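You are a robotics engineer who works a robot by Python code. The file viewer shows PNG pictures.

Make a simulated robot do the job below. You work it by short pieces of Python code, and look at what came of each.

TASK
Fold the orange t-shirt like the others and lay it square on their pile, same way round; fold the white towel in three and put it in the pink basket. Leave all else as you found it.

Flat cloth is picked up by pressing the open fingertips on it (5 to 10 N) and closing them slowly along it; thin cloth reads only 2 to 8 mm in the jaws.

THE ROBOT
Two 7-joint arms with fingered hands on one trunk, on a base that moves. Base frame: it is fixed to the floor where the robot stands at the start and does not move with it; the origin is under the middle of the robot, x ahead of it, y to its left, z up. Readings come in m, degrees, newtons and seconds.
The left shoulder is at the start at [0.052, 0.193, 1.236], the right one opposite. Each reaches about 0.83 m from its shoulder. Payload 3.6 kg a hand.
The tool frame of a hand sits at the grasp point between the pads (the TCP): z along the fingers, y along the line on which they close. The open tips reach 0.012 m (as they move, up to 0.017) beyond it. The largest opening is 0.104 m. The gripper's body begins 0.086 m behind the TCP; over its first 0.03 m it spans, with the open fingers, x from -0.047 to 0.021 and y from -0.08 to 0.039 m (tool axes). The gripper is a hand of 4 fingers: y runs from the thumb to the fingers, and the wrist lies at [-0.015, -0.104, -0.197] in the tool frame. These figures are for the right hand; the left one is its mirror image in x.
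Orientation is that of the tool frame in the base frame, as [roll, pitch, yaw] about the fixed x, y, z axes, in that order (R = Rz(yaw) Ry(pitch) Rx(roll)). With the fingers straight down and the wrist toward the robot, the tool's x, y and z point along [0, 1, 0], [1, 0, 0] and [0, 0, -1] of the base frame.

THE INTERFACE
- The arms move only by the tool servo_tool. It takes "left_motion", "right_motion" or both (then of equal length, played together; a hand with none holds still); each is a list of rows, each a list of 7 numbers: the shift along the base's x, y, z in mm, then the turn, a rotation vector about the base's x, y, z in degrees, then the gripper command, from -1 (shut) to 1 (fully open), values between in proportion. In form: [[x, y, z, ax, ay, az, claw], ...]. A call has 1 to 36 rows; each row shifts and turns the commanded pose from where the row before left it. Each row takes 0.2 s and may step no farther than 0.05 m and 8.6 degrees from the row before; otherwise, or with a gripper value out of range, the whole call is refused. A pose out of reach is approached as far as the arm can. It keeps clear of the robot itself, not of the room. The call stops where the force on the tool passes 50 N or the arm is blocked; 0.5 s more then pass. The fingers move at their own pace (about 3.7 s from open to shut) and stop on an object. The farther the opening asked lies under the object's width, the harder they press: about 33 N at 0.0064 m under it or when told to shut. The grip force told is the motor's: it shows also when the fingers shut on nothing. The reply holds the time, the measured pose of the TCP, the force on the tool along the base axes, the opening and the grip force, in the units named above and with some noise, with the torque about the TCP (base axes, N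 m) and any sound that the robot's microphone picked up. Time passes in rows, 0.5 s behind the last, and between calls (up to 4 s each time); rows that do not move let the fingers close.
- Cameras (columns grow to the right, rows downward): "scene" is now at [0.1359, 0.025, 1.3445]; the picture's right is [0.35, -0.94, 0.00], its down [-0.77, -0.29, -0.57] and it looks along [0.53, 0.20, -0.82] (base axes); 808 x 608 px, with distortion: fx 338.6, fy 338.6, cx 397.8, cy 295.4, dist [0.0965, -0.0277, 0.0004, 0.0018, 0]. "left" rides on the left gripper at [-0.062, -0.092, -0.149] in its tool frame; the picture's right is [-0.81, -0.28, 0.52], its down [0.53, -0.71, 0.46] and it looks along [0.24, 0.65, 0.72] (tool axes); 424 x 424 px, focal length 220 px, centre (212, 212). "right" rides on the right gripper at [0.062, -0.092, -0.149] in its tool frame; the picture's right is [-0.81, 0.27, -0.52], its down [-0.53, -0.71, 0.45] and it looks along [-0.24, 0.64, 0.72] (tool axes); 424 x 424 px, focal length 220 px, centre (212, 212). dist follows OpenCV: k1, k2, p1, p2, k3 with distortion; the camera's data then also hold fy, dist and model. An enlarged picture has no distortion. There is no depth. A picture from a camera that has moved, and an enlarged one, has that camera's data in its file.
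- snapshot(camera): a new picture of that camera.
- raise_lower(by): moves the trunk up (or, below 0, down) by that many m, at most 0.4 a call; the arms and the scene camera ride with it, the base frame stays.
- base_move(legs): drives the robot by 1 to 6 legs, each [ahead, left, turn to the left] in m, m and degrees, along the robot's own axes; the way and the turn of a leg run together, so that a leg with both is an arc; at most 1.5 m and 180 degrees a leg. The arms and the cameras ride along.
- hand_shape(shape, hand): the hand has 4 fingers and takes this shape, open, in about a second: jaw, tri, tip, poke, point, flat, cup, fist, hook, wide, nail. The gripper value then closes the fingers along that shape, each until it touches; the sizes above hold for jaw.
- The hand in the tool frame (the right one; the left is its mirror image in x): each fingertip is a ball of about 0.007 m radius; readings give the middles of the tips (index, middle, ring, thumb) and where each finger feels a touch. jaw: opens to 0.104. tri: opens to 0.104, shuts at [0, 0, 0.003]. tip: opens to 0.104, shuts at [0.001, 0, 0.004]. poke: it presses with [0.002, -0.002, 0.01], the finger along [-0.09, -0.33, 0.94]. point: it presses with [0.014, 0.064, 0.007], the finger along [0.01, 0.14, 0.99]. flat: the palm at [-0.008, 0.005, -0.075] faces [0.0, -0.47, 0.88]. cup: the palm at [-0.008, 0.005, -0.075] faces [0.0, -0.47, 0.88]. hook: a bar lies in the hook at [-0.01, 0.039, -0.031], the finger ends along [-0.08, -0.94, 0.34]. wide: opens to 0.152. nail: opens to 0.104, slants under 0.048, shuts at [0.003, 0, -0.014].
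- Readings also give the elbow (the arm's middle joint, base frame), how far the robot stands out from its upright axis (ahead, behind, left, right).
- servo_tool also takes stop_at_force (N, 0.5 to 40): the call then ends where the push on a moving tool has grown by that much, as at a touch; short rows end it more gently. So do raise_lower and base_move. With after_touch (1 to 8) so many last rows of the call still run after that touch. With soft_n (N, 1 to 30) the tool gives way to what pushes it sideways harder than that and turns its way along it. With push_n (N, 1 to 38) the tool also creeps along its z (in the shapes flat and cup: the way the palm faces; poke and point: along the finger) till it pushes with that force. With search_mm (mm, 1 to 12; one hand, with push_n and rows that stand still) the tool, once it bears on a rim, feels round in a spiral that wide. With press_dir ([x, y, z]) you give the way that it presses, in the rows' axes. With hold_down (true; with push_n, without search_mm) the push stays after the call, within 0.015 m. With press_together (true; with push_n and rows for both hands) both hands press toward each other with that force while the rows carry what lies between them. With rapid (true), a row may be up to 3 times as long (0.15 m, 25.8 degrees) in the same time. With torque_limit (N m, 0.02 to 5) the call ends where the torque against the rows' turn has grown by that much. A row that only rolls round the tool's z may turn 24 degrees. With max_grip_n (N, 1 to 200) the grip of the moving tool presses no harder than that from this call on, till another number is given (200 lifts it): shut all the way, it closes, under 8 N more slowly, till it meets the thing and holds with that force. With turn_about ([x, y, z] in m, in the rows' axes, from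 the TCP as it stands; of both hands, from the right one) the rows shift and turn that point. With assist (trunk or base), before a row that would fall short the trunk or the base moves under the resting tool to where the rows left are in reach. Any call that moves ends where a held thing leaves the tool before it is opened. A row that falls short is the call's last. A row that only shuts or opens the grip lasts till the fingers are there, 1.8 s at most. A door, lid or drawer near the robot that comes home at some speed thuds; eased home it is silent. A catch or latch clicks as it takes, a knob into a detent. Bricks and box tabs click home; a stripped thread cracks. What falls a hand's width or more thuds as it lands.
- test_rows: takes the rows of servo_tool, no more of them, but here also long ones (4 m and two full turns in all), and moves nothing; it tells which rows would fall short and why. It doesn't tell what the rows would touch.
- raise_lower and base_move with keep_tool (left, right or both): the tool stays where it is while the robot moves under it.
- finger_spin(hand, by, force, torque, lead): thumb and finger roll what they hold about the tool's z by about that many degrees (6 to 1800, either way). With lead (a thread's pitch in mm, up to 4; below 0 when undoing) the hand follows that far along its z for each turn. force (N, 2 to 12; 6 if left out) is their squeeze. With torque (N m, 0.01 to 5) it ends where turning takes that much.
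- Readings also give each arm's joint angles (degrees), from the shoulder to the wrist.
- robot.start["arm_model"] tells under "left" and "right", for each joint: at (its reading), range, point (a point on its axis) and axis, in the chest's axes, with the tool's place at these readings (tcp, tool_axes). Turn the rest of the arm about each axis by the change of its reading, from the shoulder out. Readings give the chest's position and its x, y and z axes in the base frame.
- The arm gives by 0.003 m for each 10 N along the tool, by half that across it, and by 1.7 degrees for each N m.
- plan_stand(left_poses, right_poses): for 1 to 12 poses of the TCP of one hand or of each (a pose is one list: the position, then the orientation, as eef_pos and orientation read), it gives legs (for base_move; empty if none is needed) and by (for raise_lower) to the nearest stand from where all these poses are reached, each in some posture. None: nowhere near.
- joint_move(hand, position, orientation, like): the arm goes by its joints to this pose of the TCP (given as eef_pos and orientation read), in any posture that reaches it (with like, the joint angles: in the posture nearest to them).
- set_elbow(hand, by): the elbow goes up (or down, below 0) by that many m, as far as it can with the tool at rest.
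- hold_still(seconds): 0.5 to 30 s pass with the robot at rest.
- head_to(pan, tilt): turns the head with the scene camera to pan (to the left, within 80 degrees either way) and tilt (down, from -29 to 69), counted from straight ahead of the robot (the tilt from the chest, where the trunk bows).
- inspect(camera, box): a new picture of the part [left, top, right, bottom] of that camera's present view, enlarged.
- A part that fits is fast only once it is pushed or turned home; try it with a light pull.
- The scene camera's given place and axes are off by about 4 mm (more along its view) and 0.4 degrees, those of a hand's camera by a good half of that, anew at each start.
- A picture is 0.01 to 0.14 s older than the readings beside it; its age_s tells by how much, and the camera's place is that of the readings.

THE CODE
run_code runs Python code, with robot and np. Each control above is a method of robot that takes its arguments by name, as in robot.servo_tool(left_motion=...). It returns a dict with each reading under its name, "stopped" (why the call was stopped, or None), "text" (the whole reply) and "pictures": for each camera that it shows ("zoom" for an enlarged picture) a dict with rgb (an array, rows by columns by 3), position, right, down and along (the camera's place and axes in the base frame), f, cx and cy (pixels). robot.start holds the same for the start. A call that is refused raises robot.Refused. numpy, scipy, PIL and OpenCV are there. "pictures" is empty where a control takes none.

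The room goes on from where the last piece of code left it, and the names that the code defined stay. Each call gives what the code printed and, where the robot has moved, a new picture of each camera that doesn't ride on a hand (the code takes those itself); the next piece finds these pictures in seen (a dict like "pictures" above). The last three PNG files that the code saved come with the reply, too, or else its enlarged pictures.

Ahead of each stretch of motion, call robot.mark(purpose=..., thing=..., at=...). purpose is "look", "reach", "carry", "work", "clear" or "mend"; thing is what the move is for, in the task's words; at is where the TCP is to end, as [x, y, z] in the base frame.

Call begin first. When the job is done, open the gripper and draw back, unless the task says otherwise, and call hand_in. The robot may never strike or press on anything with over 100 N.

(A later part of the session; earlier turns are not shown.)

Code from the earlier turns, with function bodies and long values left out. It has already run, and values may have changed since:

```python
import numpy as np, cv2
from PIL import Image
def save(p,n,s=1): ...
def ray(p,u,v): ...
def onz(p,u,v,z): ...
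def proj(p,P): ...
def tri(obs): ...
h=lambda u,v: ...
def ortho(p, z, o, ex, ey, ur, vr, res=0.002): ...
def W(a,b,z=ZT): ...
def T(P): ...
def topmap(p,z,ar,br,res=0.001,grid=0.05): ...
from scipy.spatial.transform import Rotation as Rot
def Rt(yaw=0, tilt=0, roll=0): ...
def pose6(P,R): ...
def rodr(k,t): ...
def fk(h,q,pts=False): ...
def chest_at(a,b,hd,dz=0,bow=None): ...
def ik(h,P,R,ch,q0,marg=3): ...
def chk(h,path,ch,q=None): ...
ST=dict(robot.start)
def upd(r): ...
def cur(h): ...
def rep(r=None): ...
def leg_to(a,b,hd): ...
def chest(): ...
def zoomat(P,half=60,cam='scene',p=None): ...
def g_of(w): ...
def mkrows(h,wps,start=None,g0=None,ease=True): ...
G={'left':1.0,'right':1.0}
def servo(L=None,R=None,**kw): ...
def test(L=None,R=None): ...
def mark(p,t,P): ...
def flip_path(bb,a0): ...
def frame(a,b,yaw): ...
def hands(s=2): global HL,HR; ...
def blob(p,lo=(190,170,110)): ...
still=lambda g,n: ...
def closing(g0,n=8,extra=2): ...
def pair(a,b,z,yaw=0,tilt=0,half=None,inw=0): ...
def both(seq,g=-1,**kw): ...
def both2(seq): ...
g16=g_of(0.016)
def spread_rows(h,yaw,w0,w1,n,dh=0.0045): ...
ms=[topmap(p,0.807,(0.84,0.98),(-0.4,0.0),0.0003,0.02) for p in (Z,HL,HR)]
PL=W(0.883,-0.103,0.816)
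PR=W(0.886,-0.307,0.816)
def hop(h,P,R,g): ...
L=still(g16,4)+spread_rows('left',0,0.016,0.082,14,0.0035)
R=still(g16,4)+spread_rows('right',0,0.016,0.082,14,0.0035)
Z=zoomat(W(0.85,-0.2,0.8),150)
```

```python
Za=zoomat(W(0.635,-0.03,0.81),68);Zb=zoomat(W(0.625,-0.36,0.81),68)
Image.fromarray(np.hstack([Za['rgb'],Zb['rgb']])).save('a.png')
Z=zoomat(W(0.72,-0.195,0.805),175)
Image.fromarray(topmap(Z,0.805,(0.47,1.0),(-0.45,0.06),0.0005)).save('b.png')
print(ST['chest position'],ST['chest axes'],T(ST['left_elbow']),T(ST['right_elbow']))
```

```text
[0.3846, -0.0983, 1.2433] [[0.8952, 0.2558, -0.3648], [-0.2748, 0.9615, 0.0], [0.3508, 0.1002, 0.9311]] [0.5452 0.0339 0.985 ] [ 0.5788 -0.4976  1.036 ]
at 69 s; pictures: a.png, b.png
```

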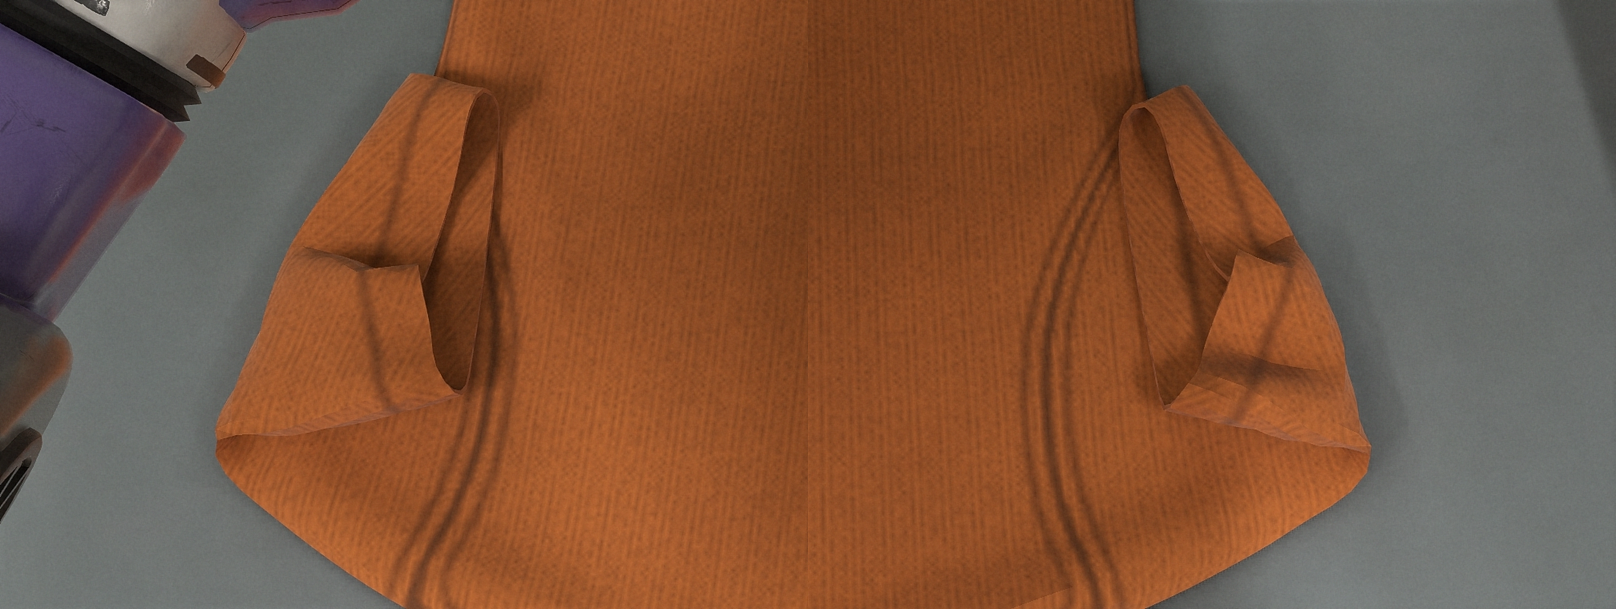

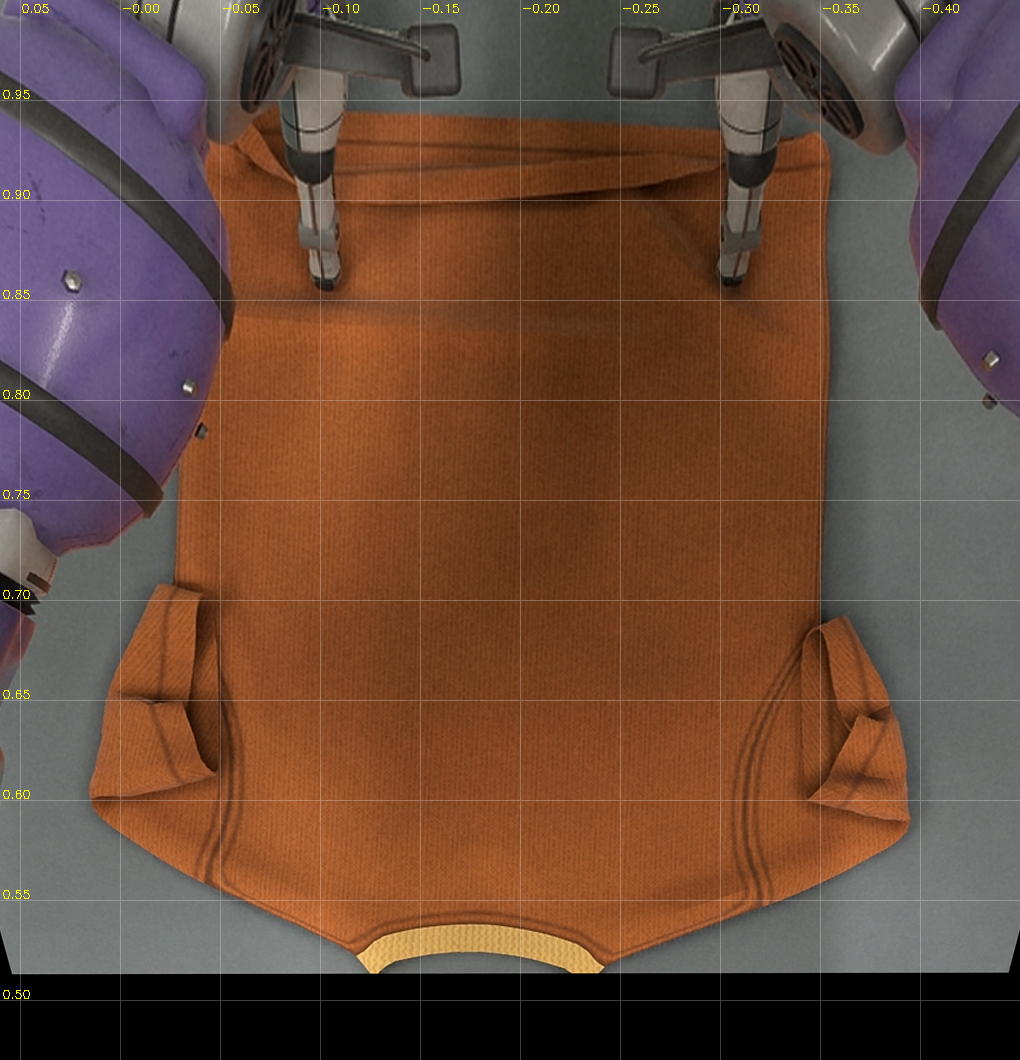

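```python
ch=chest_at(0.33,-0.15,20)
q=chk('right',[(W(0.895,-0.061,0.90),Rt(88)),(W(0.895,-0.061,0.813),Rt(88)),(W(0.895,-0.10,0.85),Rt(88,15)),(W(0.895,-0.14,0.822),Rt(88,35)),(W(0.895,-0.17,0.88),Rt(88,25))],ch,ST['right_joint angles'])
q=chk('left',[(W(0.648,-0.02,0.90),Rt(0)),(W(0.648,-0.02,0.816),Rt(0)),(W(0.648,-0.12,0.87),Rt(0)),(W(0.648,-0.225,0.825),Rt(0))],ch,ST['left_joint angles'])
def basetf(a,b,hd):
    # maps a pose wanted after the base move into the pose to take before it
    x,y,t=ST['robot x, y, heading'];p0=np.array([x,y,0]);Rz=Rot.from_euler('z',t-(15.9+hd),degrees=True).as_matrix();p1=W(a,b,0)
    return lambda P,R:(p0+Rz@(P-p1),Rz@R)
tf=basetf(0.33,-0.15,20)
g24=g_of(0.023);g30=g_of(0.03)
pR=tf(W(0.895,-0.065,0.89),Rt(88));pL=tf(W(0.648,-0.02,0.89),Rt(0))
print(T(pR[0]),T(pL[0]))
def upfirst(h,P,R,g,n,dz=0.03,n0=2):
    P0,Rc=cur(h);return mkrows(h,[(P0+[0,0,dz],Rc,G[h],n0),(P,R,g,n)])
L=upfirst('left',*pL,g30,12);R=upfirst('right',*pR,g24,12);test(L,R)
```

```text
r [ 0.895 -0.061  0.9  ] err 0 0.0 [ 71.  31. -47.  78.  76. -69. -40.] elb [ 0.7  -0.37  1.07] wr [ 0.91 -0.17  1.1 ]
r [ 0.895 -0.061  0.813] err 0 0.0 [ 66.  27. -48.  66.  76. -61. -51.] elb [ 0.69 -0.35  1.04] wr [ 0.91 -0.17  1.01]
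r [ 0.895 -0.1    0.85 ] err 0 0.0 [ 57.  35. -36.  74.  91. -60. -63.] elb [ 0.66 -0.41  1.03] wr [ 0.9  -0.25  1.01]
r [ 0.895 -0.14   0.822] err 0 0.0 [ 48.  30. -19.  57. 111. -69. -95.] elb [ 0.63 -0.4   1.  ] wr [ 0.9  -0.34  0.92]
r [ 0.895 -0.17   0.88 ] err 0 0.0 [ 47.  41. -21.  75. 104. -67. -75.] elb [ 0.63 -0.45  1.03] wr [ 0.9  -0.35  1.01]
l [ 0.648 -0.02   0.9  ] err 0 0.0 [ 31.  19. -46. 137.   2. -98.  32.] elb [0.35 0.15 0.94] wr [ 0.54 -0.01  1.1 ]
l [ 0.648 -0.02   0.816] err 0 0.0 [ 25.  22. -48. 126.  -3. -79.  35.] elb [0.31 0.15 0.94] wr [ 0.54 -0.01  1.01]
l [ 0.648 -0.12   0.87 ] err 0 0.0 [ 30.   7. -61. 126. -13. -97.  38.] elb [0.37 0.08 0.93] wr [ 0.54 -0.11  1.07]
l [ 0.648 -0.225  0.825] err 0 0.0 [ 29.  -5. -72. 106. -23. -90.  48.] elb [0.38 0.01 0.93] wr [ 0.54 -0.21  1.02]
[ 0.8697 -0.316   0.89  ] [ 0.6532 -0.1888  0.89  ]
every row is in reach
left fingertips at the last pose, as now bent (base frame): [[0.727, -0.012, 0.884], [0.728, 0.005, 0.884], [0.731, 0.022, 0.887], [0.628, 0.002, 0.885]]
right fingertips at the last pose, as now bent (base frame): [[0.923, -0.018, 0.885], [0.941, -0.019, 0.885], [0.957, -0.02, 0.889], [0.918, -0.117, 0.887]]
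at 69 s; pictures: scene
```

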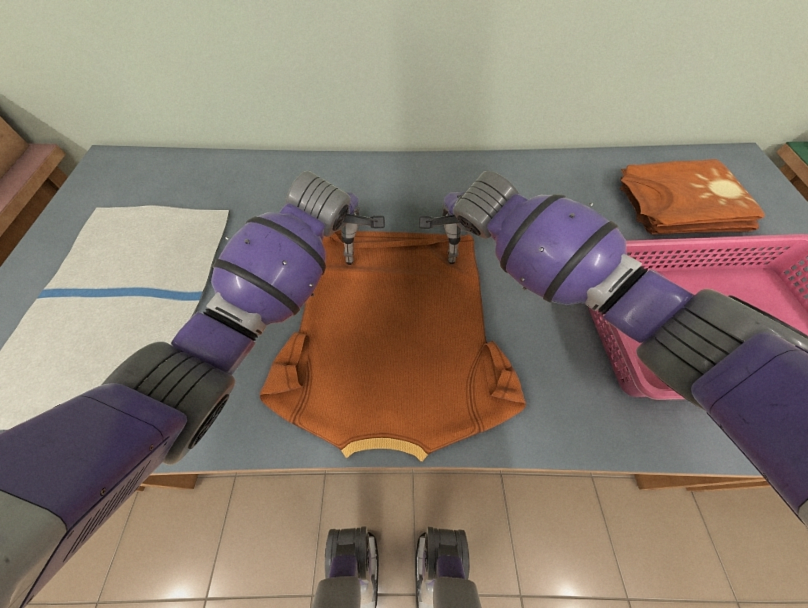

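```python
mark('reach','orange t-shirt',W(0.648,-0.02,0.89))
r=servo(L,R)
r=upd(robot.base_move(legs=[leg_to(0.33,-0.15,20)]));rep()
r=upd(robot.head_to(pan=-22,tilt=58))
hands()
Z=zoomat(W(0.72,-0.195,0.805),200)
Image.fromarray(topmap(Z,0.805,(0.47,1.0),(-0.45,0.06),0.0005)).save('b.png')
```

```text
t 74.2 stopped None base [ 0.331  -0.1487] 19.8 trunk [-0.464, 0.073]
  l [ 0.6473 -0.0198  0.888 ] [179.7, 0.1, 106.0] F [-0.2, 0.1, -0.2] w 0.0302 g 0.1 q [31.6, 20.6, -48.1, 135.7, 1.6, -94.6, 34.7]
  r [ 0.8956 -0.0653  0.8891] [179.7, 0.0, -166.0] F [-0.5, -0.3, -0.1] w 0.0235 g 0.1 q [76.5, 36.1, -59.7, 76.9, 84.7, -61.0, -40.8]
at 75 s; pictures: scene, hands.png, b.png
```

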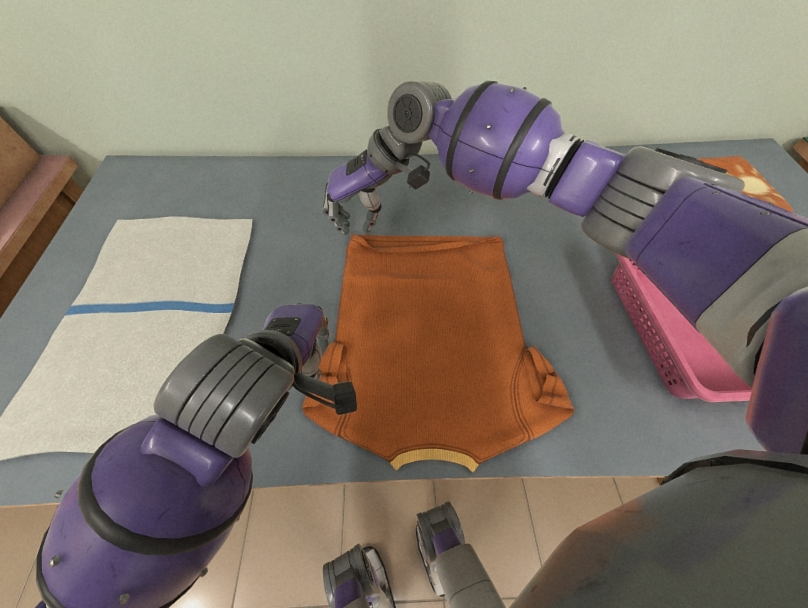

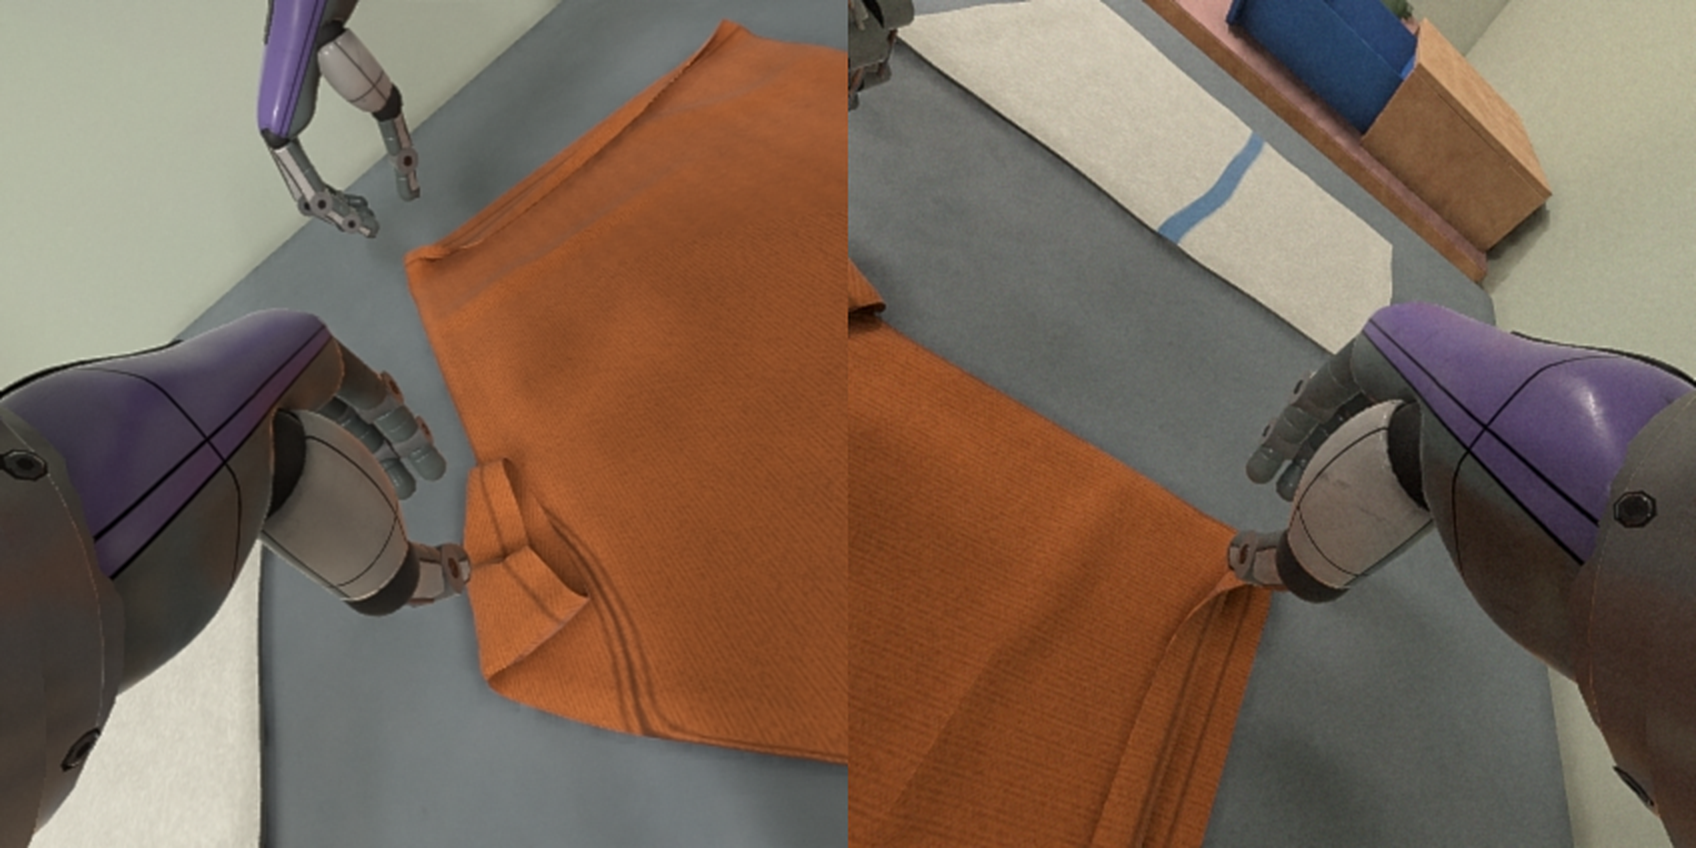

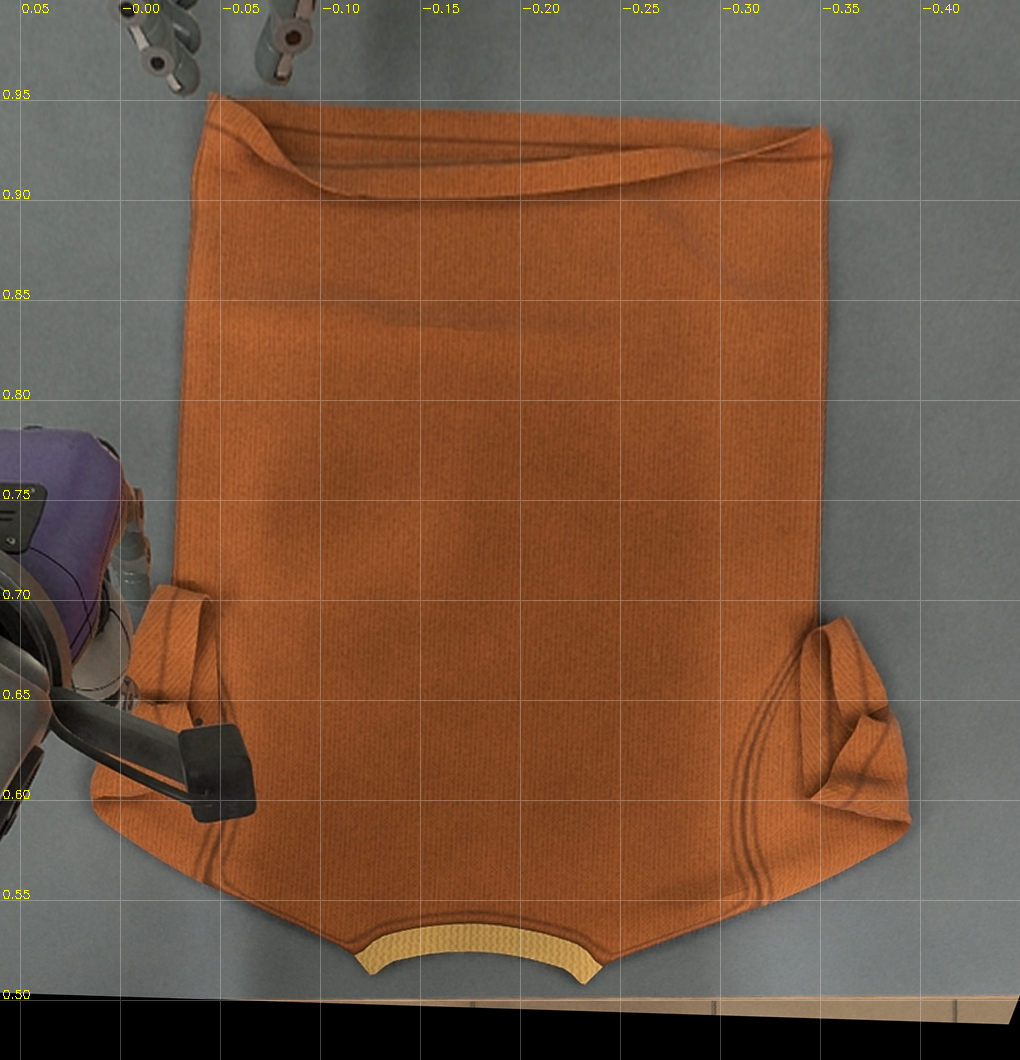

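```python
for n,a,b in [('pleat top',(418,265),(529,545)),('tip',(461,392),(588,599)),('stitch at pleat',(367,268),(503,560)),('outer near',(217,437),(487,682)),('far corner',(412,74),(468,468)),('cuff far',(486,88),(506,458))]:
    X,e=tri([(Za,*a),(HL,*h(*b))]);print(n,T(X),e)
ms=[topmap(HR,0.804,(0.8,0.98),(-0.15,0.02),0.0003,0.02),topmap(HL,0.812,(0.56,0.74),(-0.12,0.05),0.0003,0.02)]
Image.fromarray(np.hstack([m[:600] for m in ms])).save('b.png')
```

```text
pleat top [ 0.641  -0.0374  0.8245] [0.0008, 0.0008]
tip [ 0.6105 -0.0497  0.8117] [0.0011, 0.0011]
stitch at pleat [ 0.6508 -0.0145  0.7972] [0.0003, 0.0003]
outer near [ 0.5895 -0.002   0.8465] [0.0001, 0.0001]
far corner [ 0.7009 -0.024   0.8198] [0.0009, 0.0009]
cuff far [ 0.6992 -0.0448  0.812 ] [0.0007, 0.0007]
at 75 s; pictures: b.png
```

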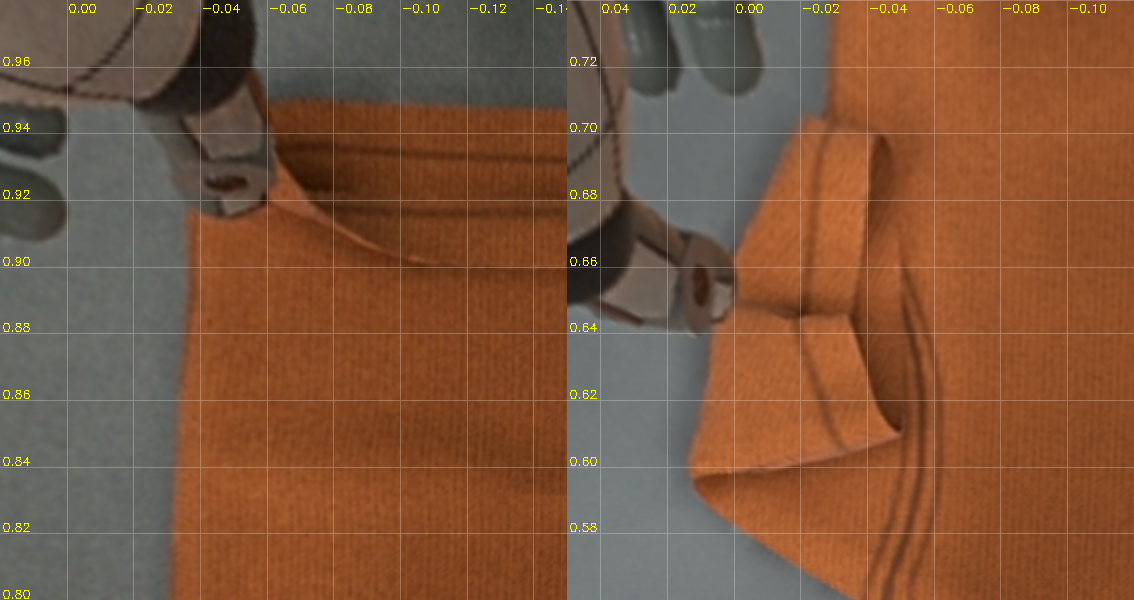

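```python
PL=W(0.643,-0.022,0.8165);PR=W(0.886,-0.060,0.817)
mark('reach','orange t-shirt',PL)
r=servo(mkrows('left',[(PL,Rt(0),g30,6)]),mkrows('right',[(PR,Rt(88,1.5),g24,6)]));rep();hands()
```

```text
t 77.2 stopped None base [ 0.331  -0.1484] 19.8 trunk [-0.464, 0.073]
  l [ 0.6426 -0.0224  0.8167] [179.7, 0.1, 106.0] F [0.0, 0.5, 0.9] w 0.0302 g 0.1 q [25.1, 23.2, -50.4, 126.6, -3.8, -79.7, 36.7]
  r [ 0.8858 -0.0605  0.8167] [178.7, -0.1, -166.1] F [-0.4, -0.7, -0.1] w 0.0235 g 0.0 q [69.8, 32.4, -59.5, 70.0, 84.1, -54.3, -48.2]
at 77 s; pictures: scene, hands.png
```

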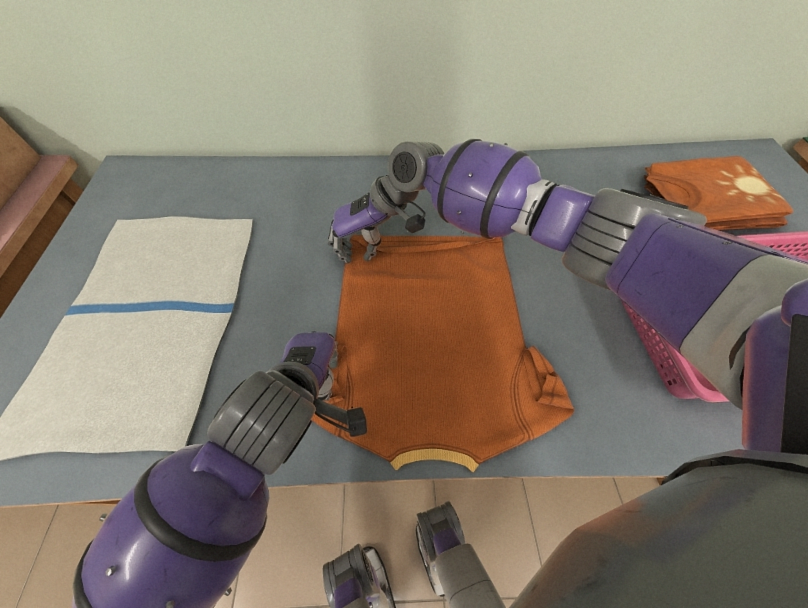

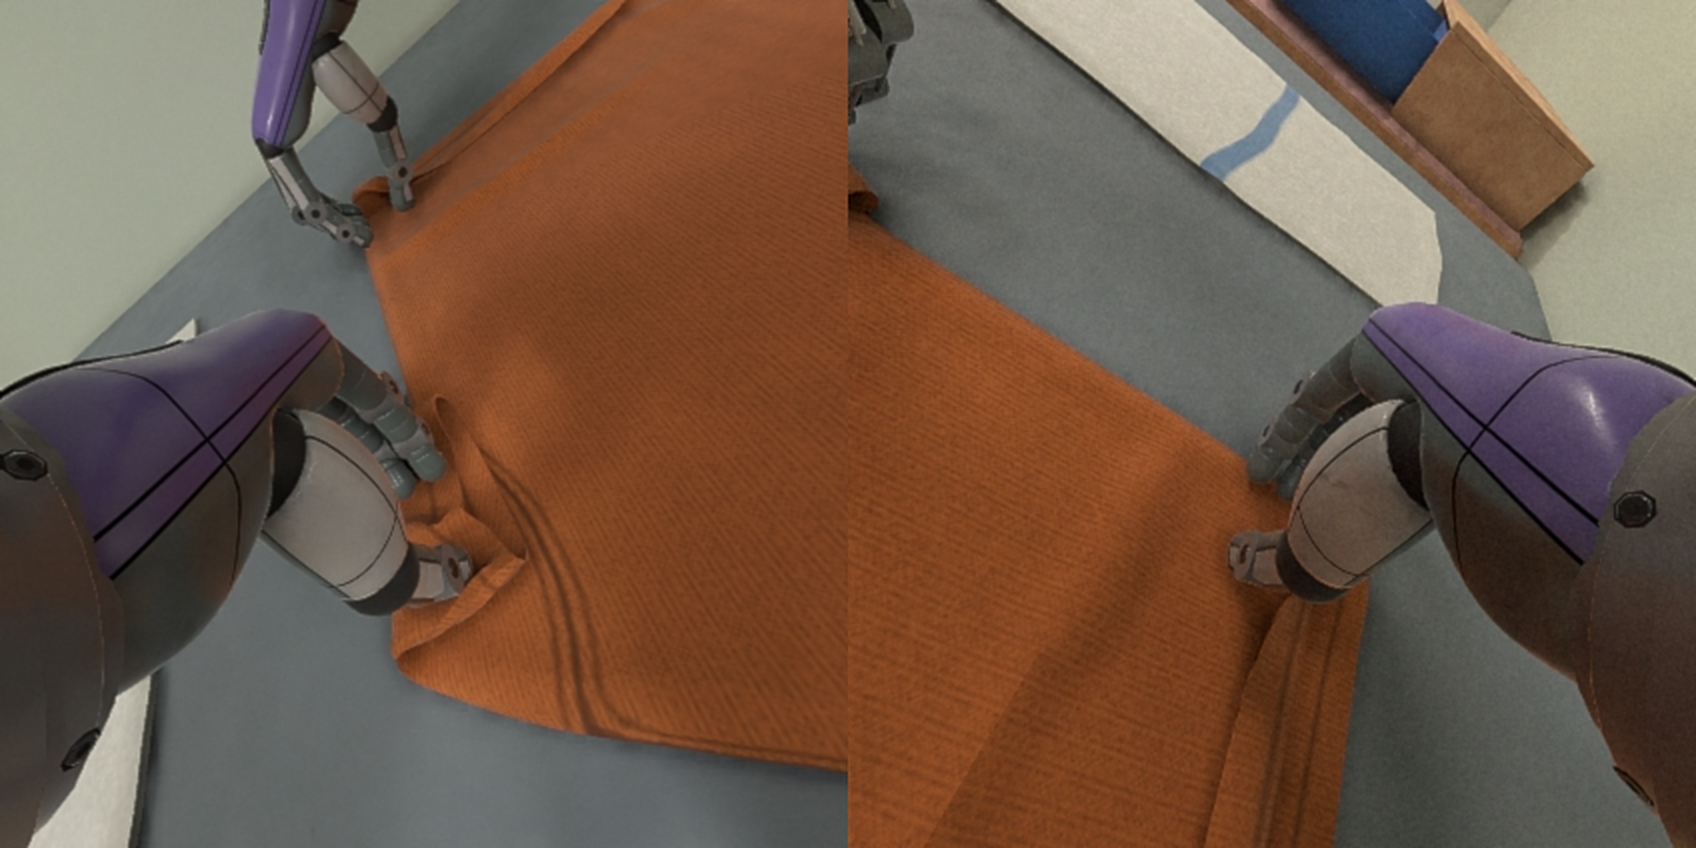

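```python
mark('work','orange t-shirt',PL)
r=servo(L=closing(g30,6,1))
r=servo(R=still(g24,5)+closing(g24,6,1),push_n=7);rep();hands()
```

```text
t 83.0 stopped None base [ 0.331  -0.1485] 19.8 trunk [-0.464, 0.073]
  l [ 0.6421 -0.0221  0.8172] [-179.8, 0.1, 106.0] F [0.3, 0.0, 0.5] w 0.0049 g 33.0 q [25.4, 23.1, -50.3, 126.6, -3.3, -80.3, 36.4]
  r [ 0.8863 -0.0593  0.812 ] [178.3, -0.1, -166.1] F [-1.4, -0.9, 8.5] w 0.0038 g 32.7 q [69.3, 31.8, -59.2, 68.8, 84.4, -53.8, -49.4]
at 83 s; pictures: scene, hands.png
```

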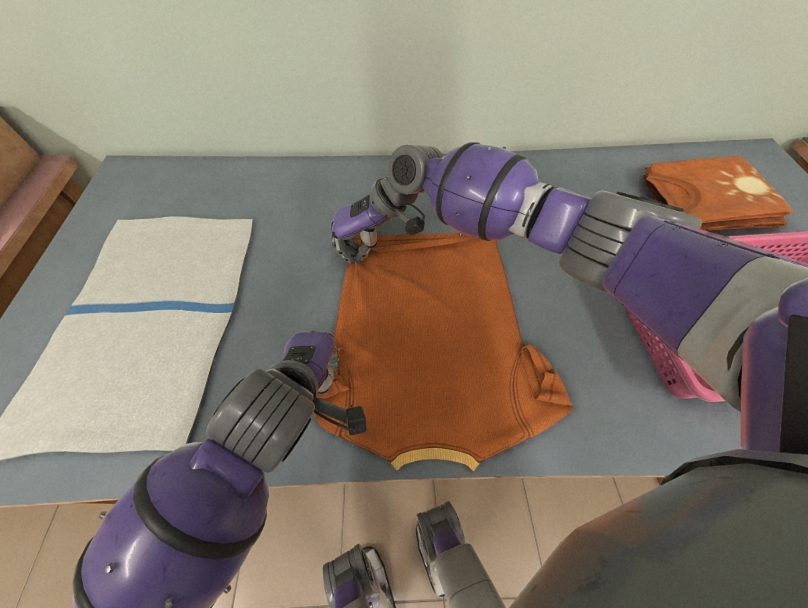

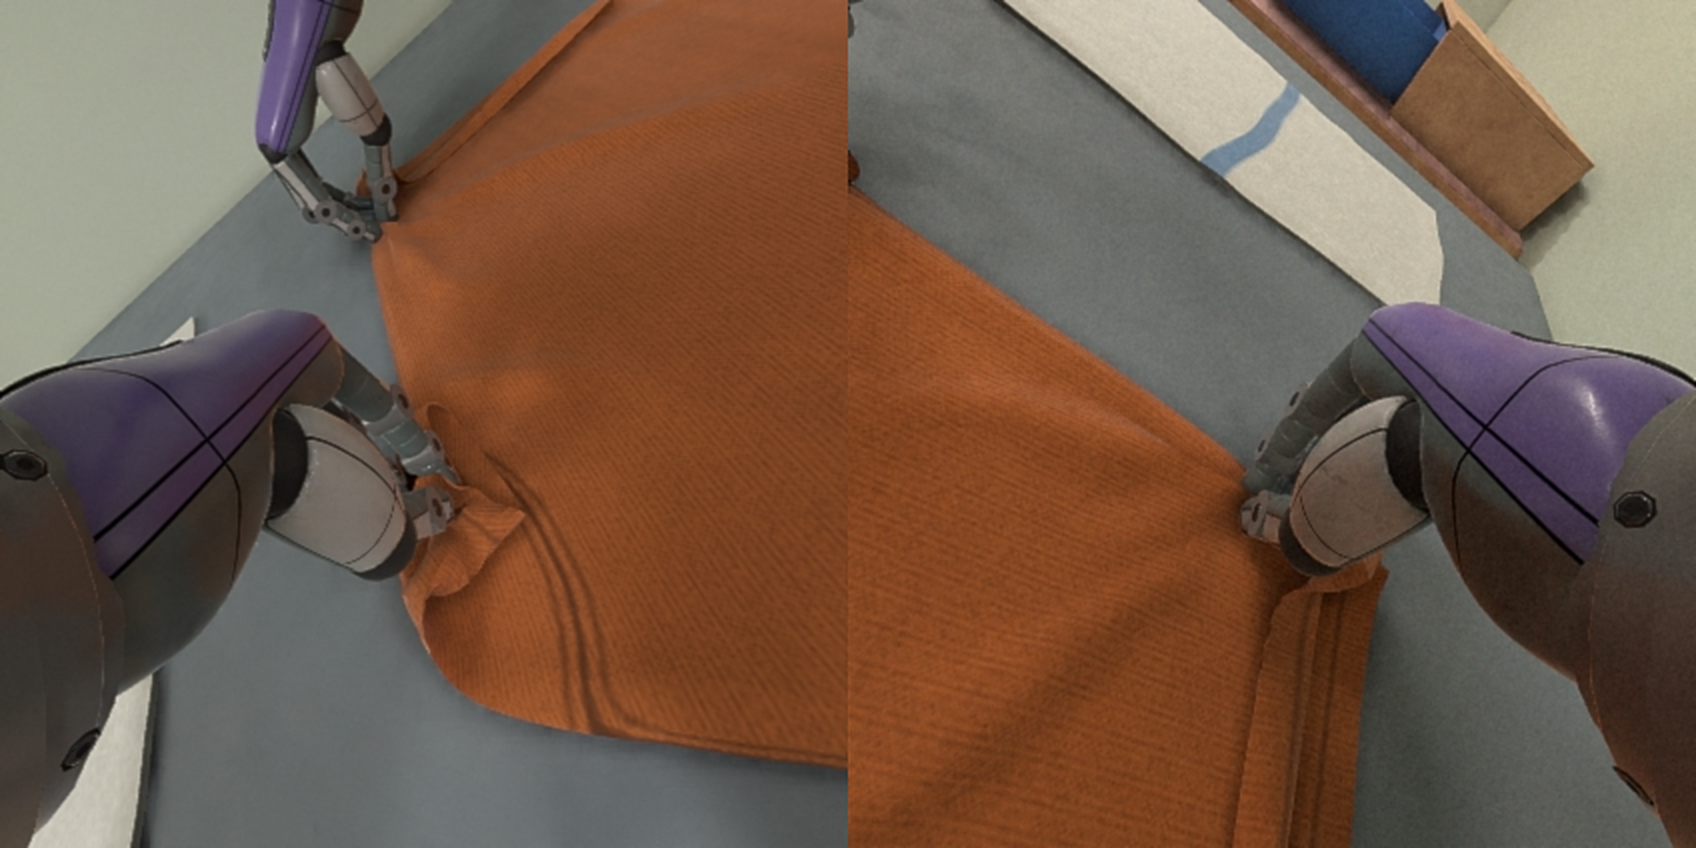

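```python
mark('work','orange t-shirt',W(0.645,-0.14,0.88))
L=mkrows('left',[(W(0.644,-0.045,0.855),Rt(0),-1,4),(W(0.645,-0.14,0.88),Rt(0),-1,6)])
R=mkrows('right',[(W(0.886,-0.064,0.832),Rt(88,5),-1,4),(W(0.886,-0.102,0.852),Rt(88,18),-1,6)])
r=servo(L,R);rep();hands()
def look(P=None,half=200,z=0.805,ar=(0.47,1.0),br=(-0.45,0.06),res=0.0005):
    global Z
    Z=zoomat(W(0.72,-0.195,0.805) if P is None else P,half)
    Image.fromarray(topmap(Z,z,ar,br,res)).save('map.png')
look()
```

```text
t 85.5 stopped None base [ 0.331  -0.1484] 19.8 trunk [-0.464, 0.073]
  l [ 0.6456 -0.1401  0.8799] [179.7, 0.1, 106.0] F [-0.1, 0.2, 0.3] w 0.0038 g 33.1 q [30.2, 2.5, -63.0, 125.0, -16.5, -98.7, 38.2]
  r [ 0.8857 -0.1029  0.8479] [162.3, 0.3, -166.1] F [0.1, -1.7, -0.1] w 0.002 g 33.1 q [58.4, 41.5, -45.8, 76.1, 102.4, -51.7, -66.8]
at 86 s; pictures: scene, hands.png, map.png
```

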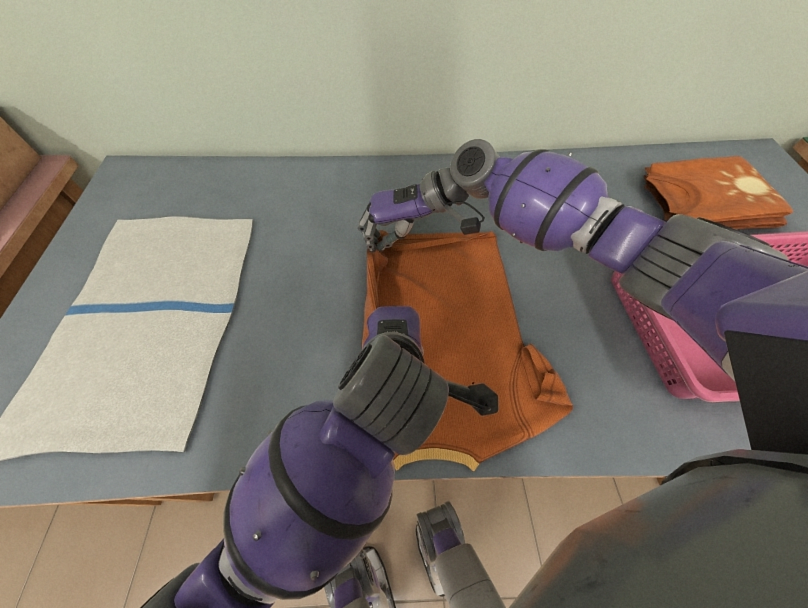

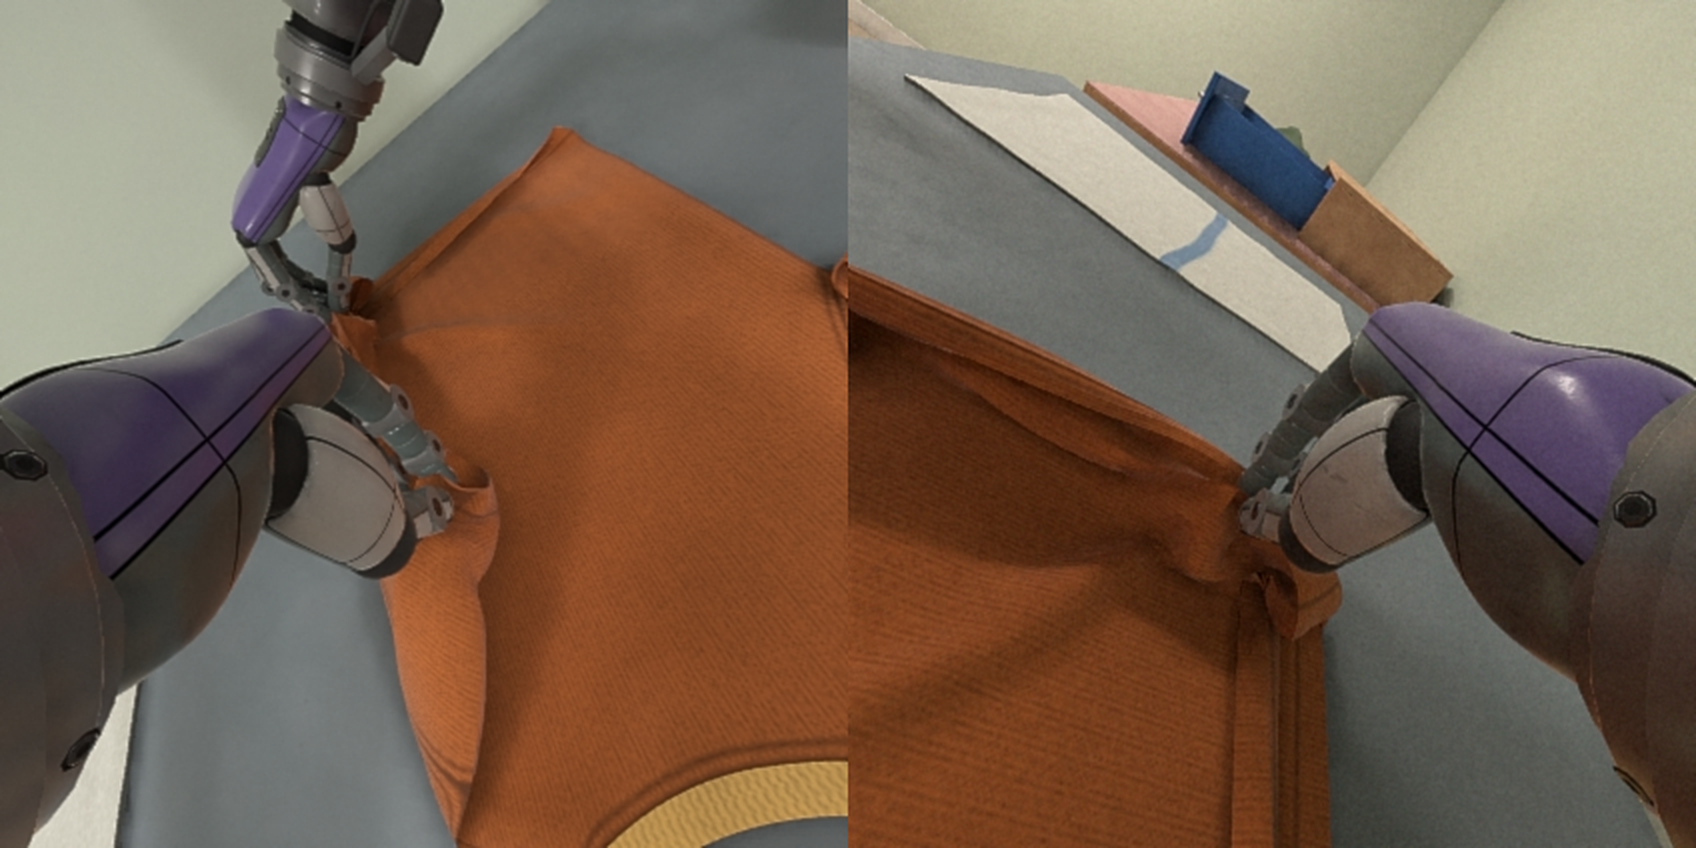

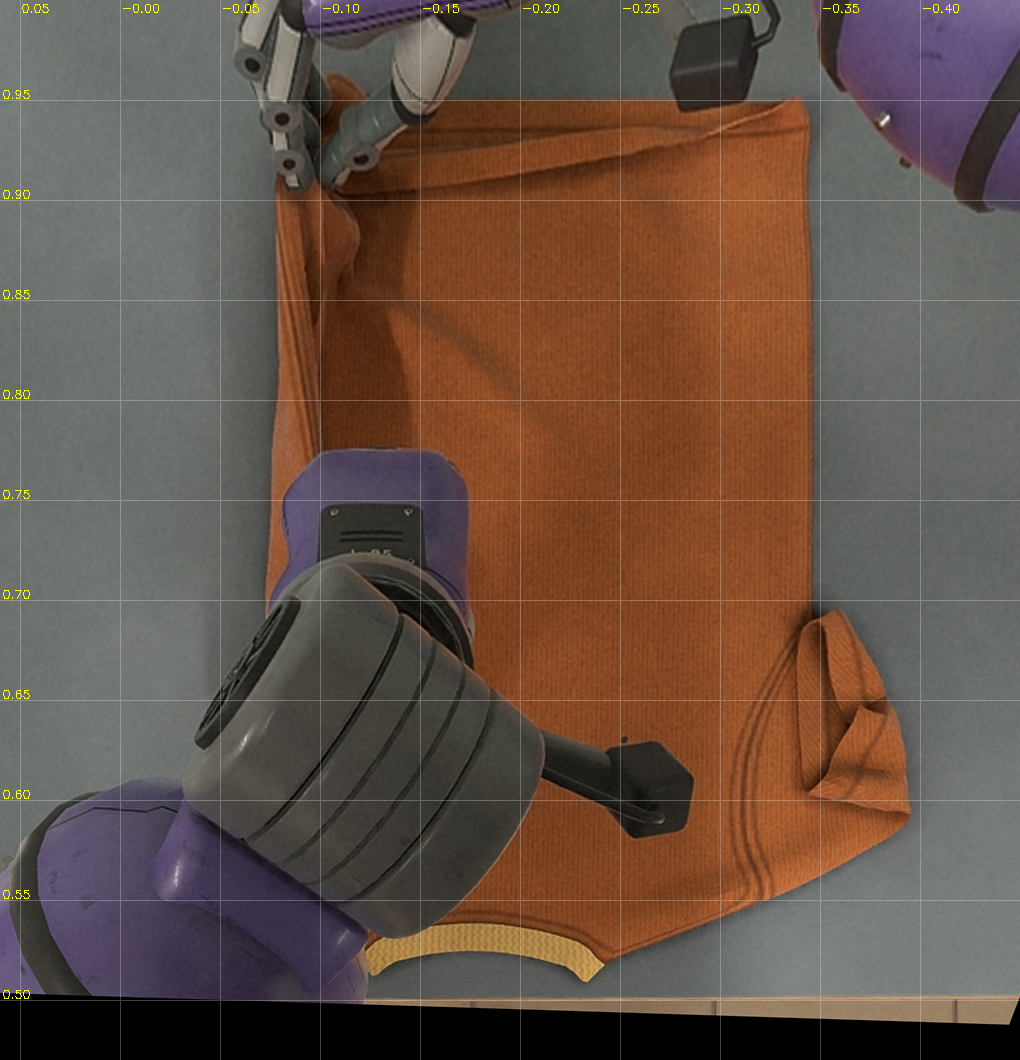

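```python
mark('work','orange t-shirt',W(0.645,-0.215,0.835))
L=mkrows('left',[(W(0.645,-0.185,0.862),Rt(0),-1,4),(W(0.645,-0.215,0.835),Rt(0),-1,4)])
R=mkrows('right',[(W(0.886,-0.13,0.842),Rt(88,27),-1,4),(W(0.886,-0.148,0.827),Rt(88,34),-1,4)])
r=servo(L,R);rep();hands();look()
m=np.hstack([topmap(HL,0.806,(0.47,1.0),(-0.4,0.0),0.0006),topmap(HR,0.806,(0.47,1.0),(-0.4,0.0),0.0006)]);Image.fromarray(m).save('b.png')
```

```text
t 88.0 stopped None base [ 0.331  -0.1484] 19.8 trunk [-0.464, 0.073]
  l [ 0.6453 -0.2153  0.8345] [-180.0, -0.1, 105.7] F [0.0, 0.3, 0.1] w 0.0038 g 33.2 q [37.8, -2.5, -77.7, 109.0, -15.9, -94.9, 55.4]
  r [ 0.8857 -0.1477  0.8273] [145.7, -0.2, -166.0] F [1.3, -3.3, 0.4] w 0.0019 g 32.5 q [47.9, 38.7, -30.9, 62.1, 123.1, -61.6, -96.1]
at 88 s; pictures: scene, hands.png, map.png, b.png
```

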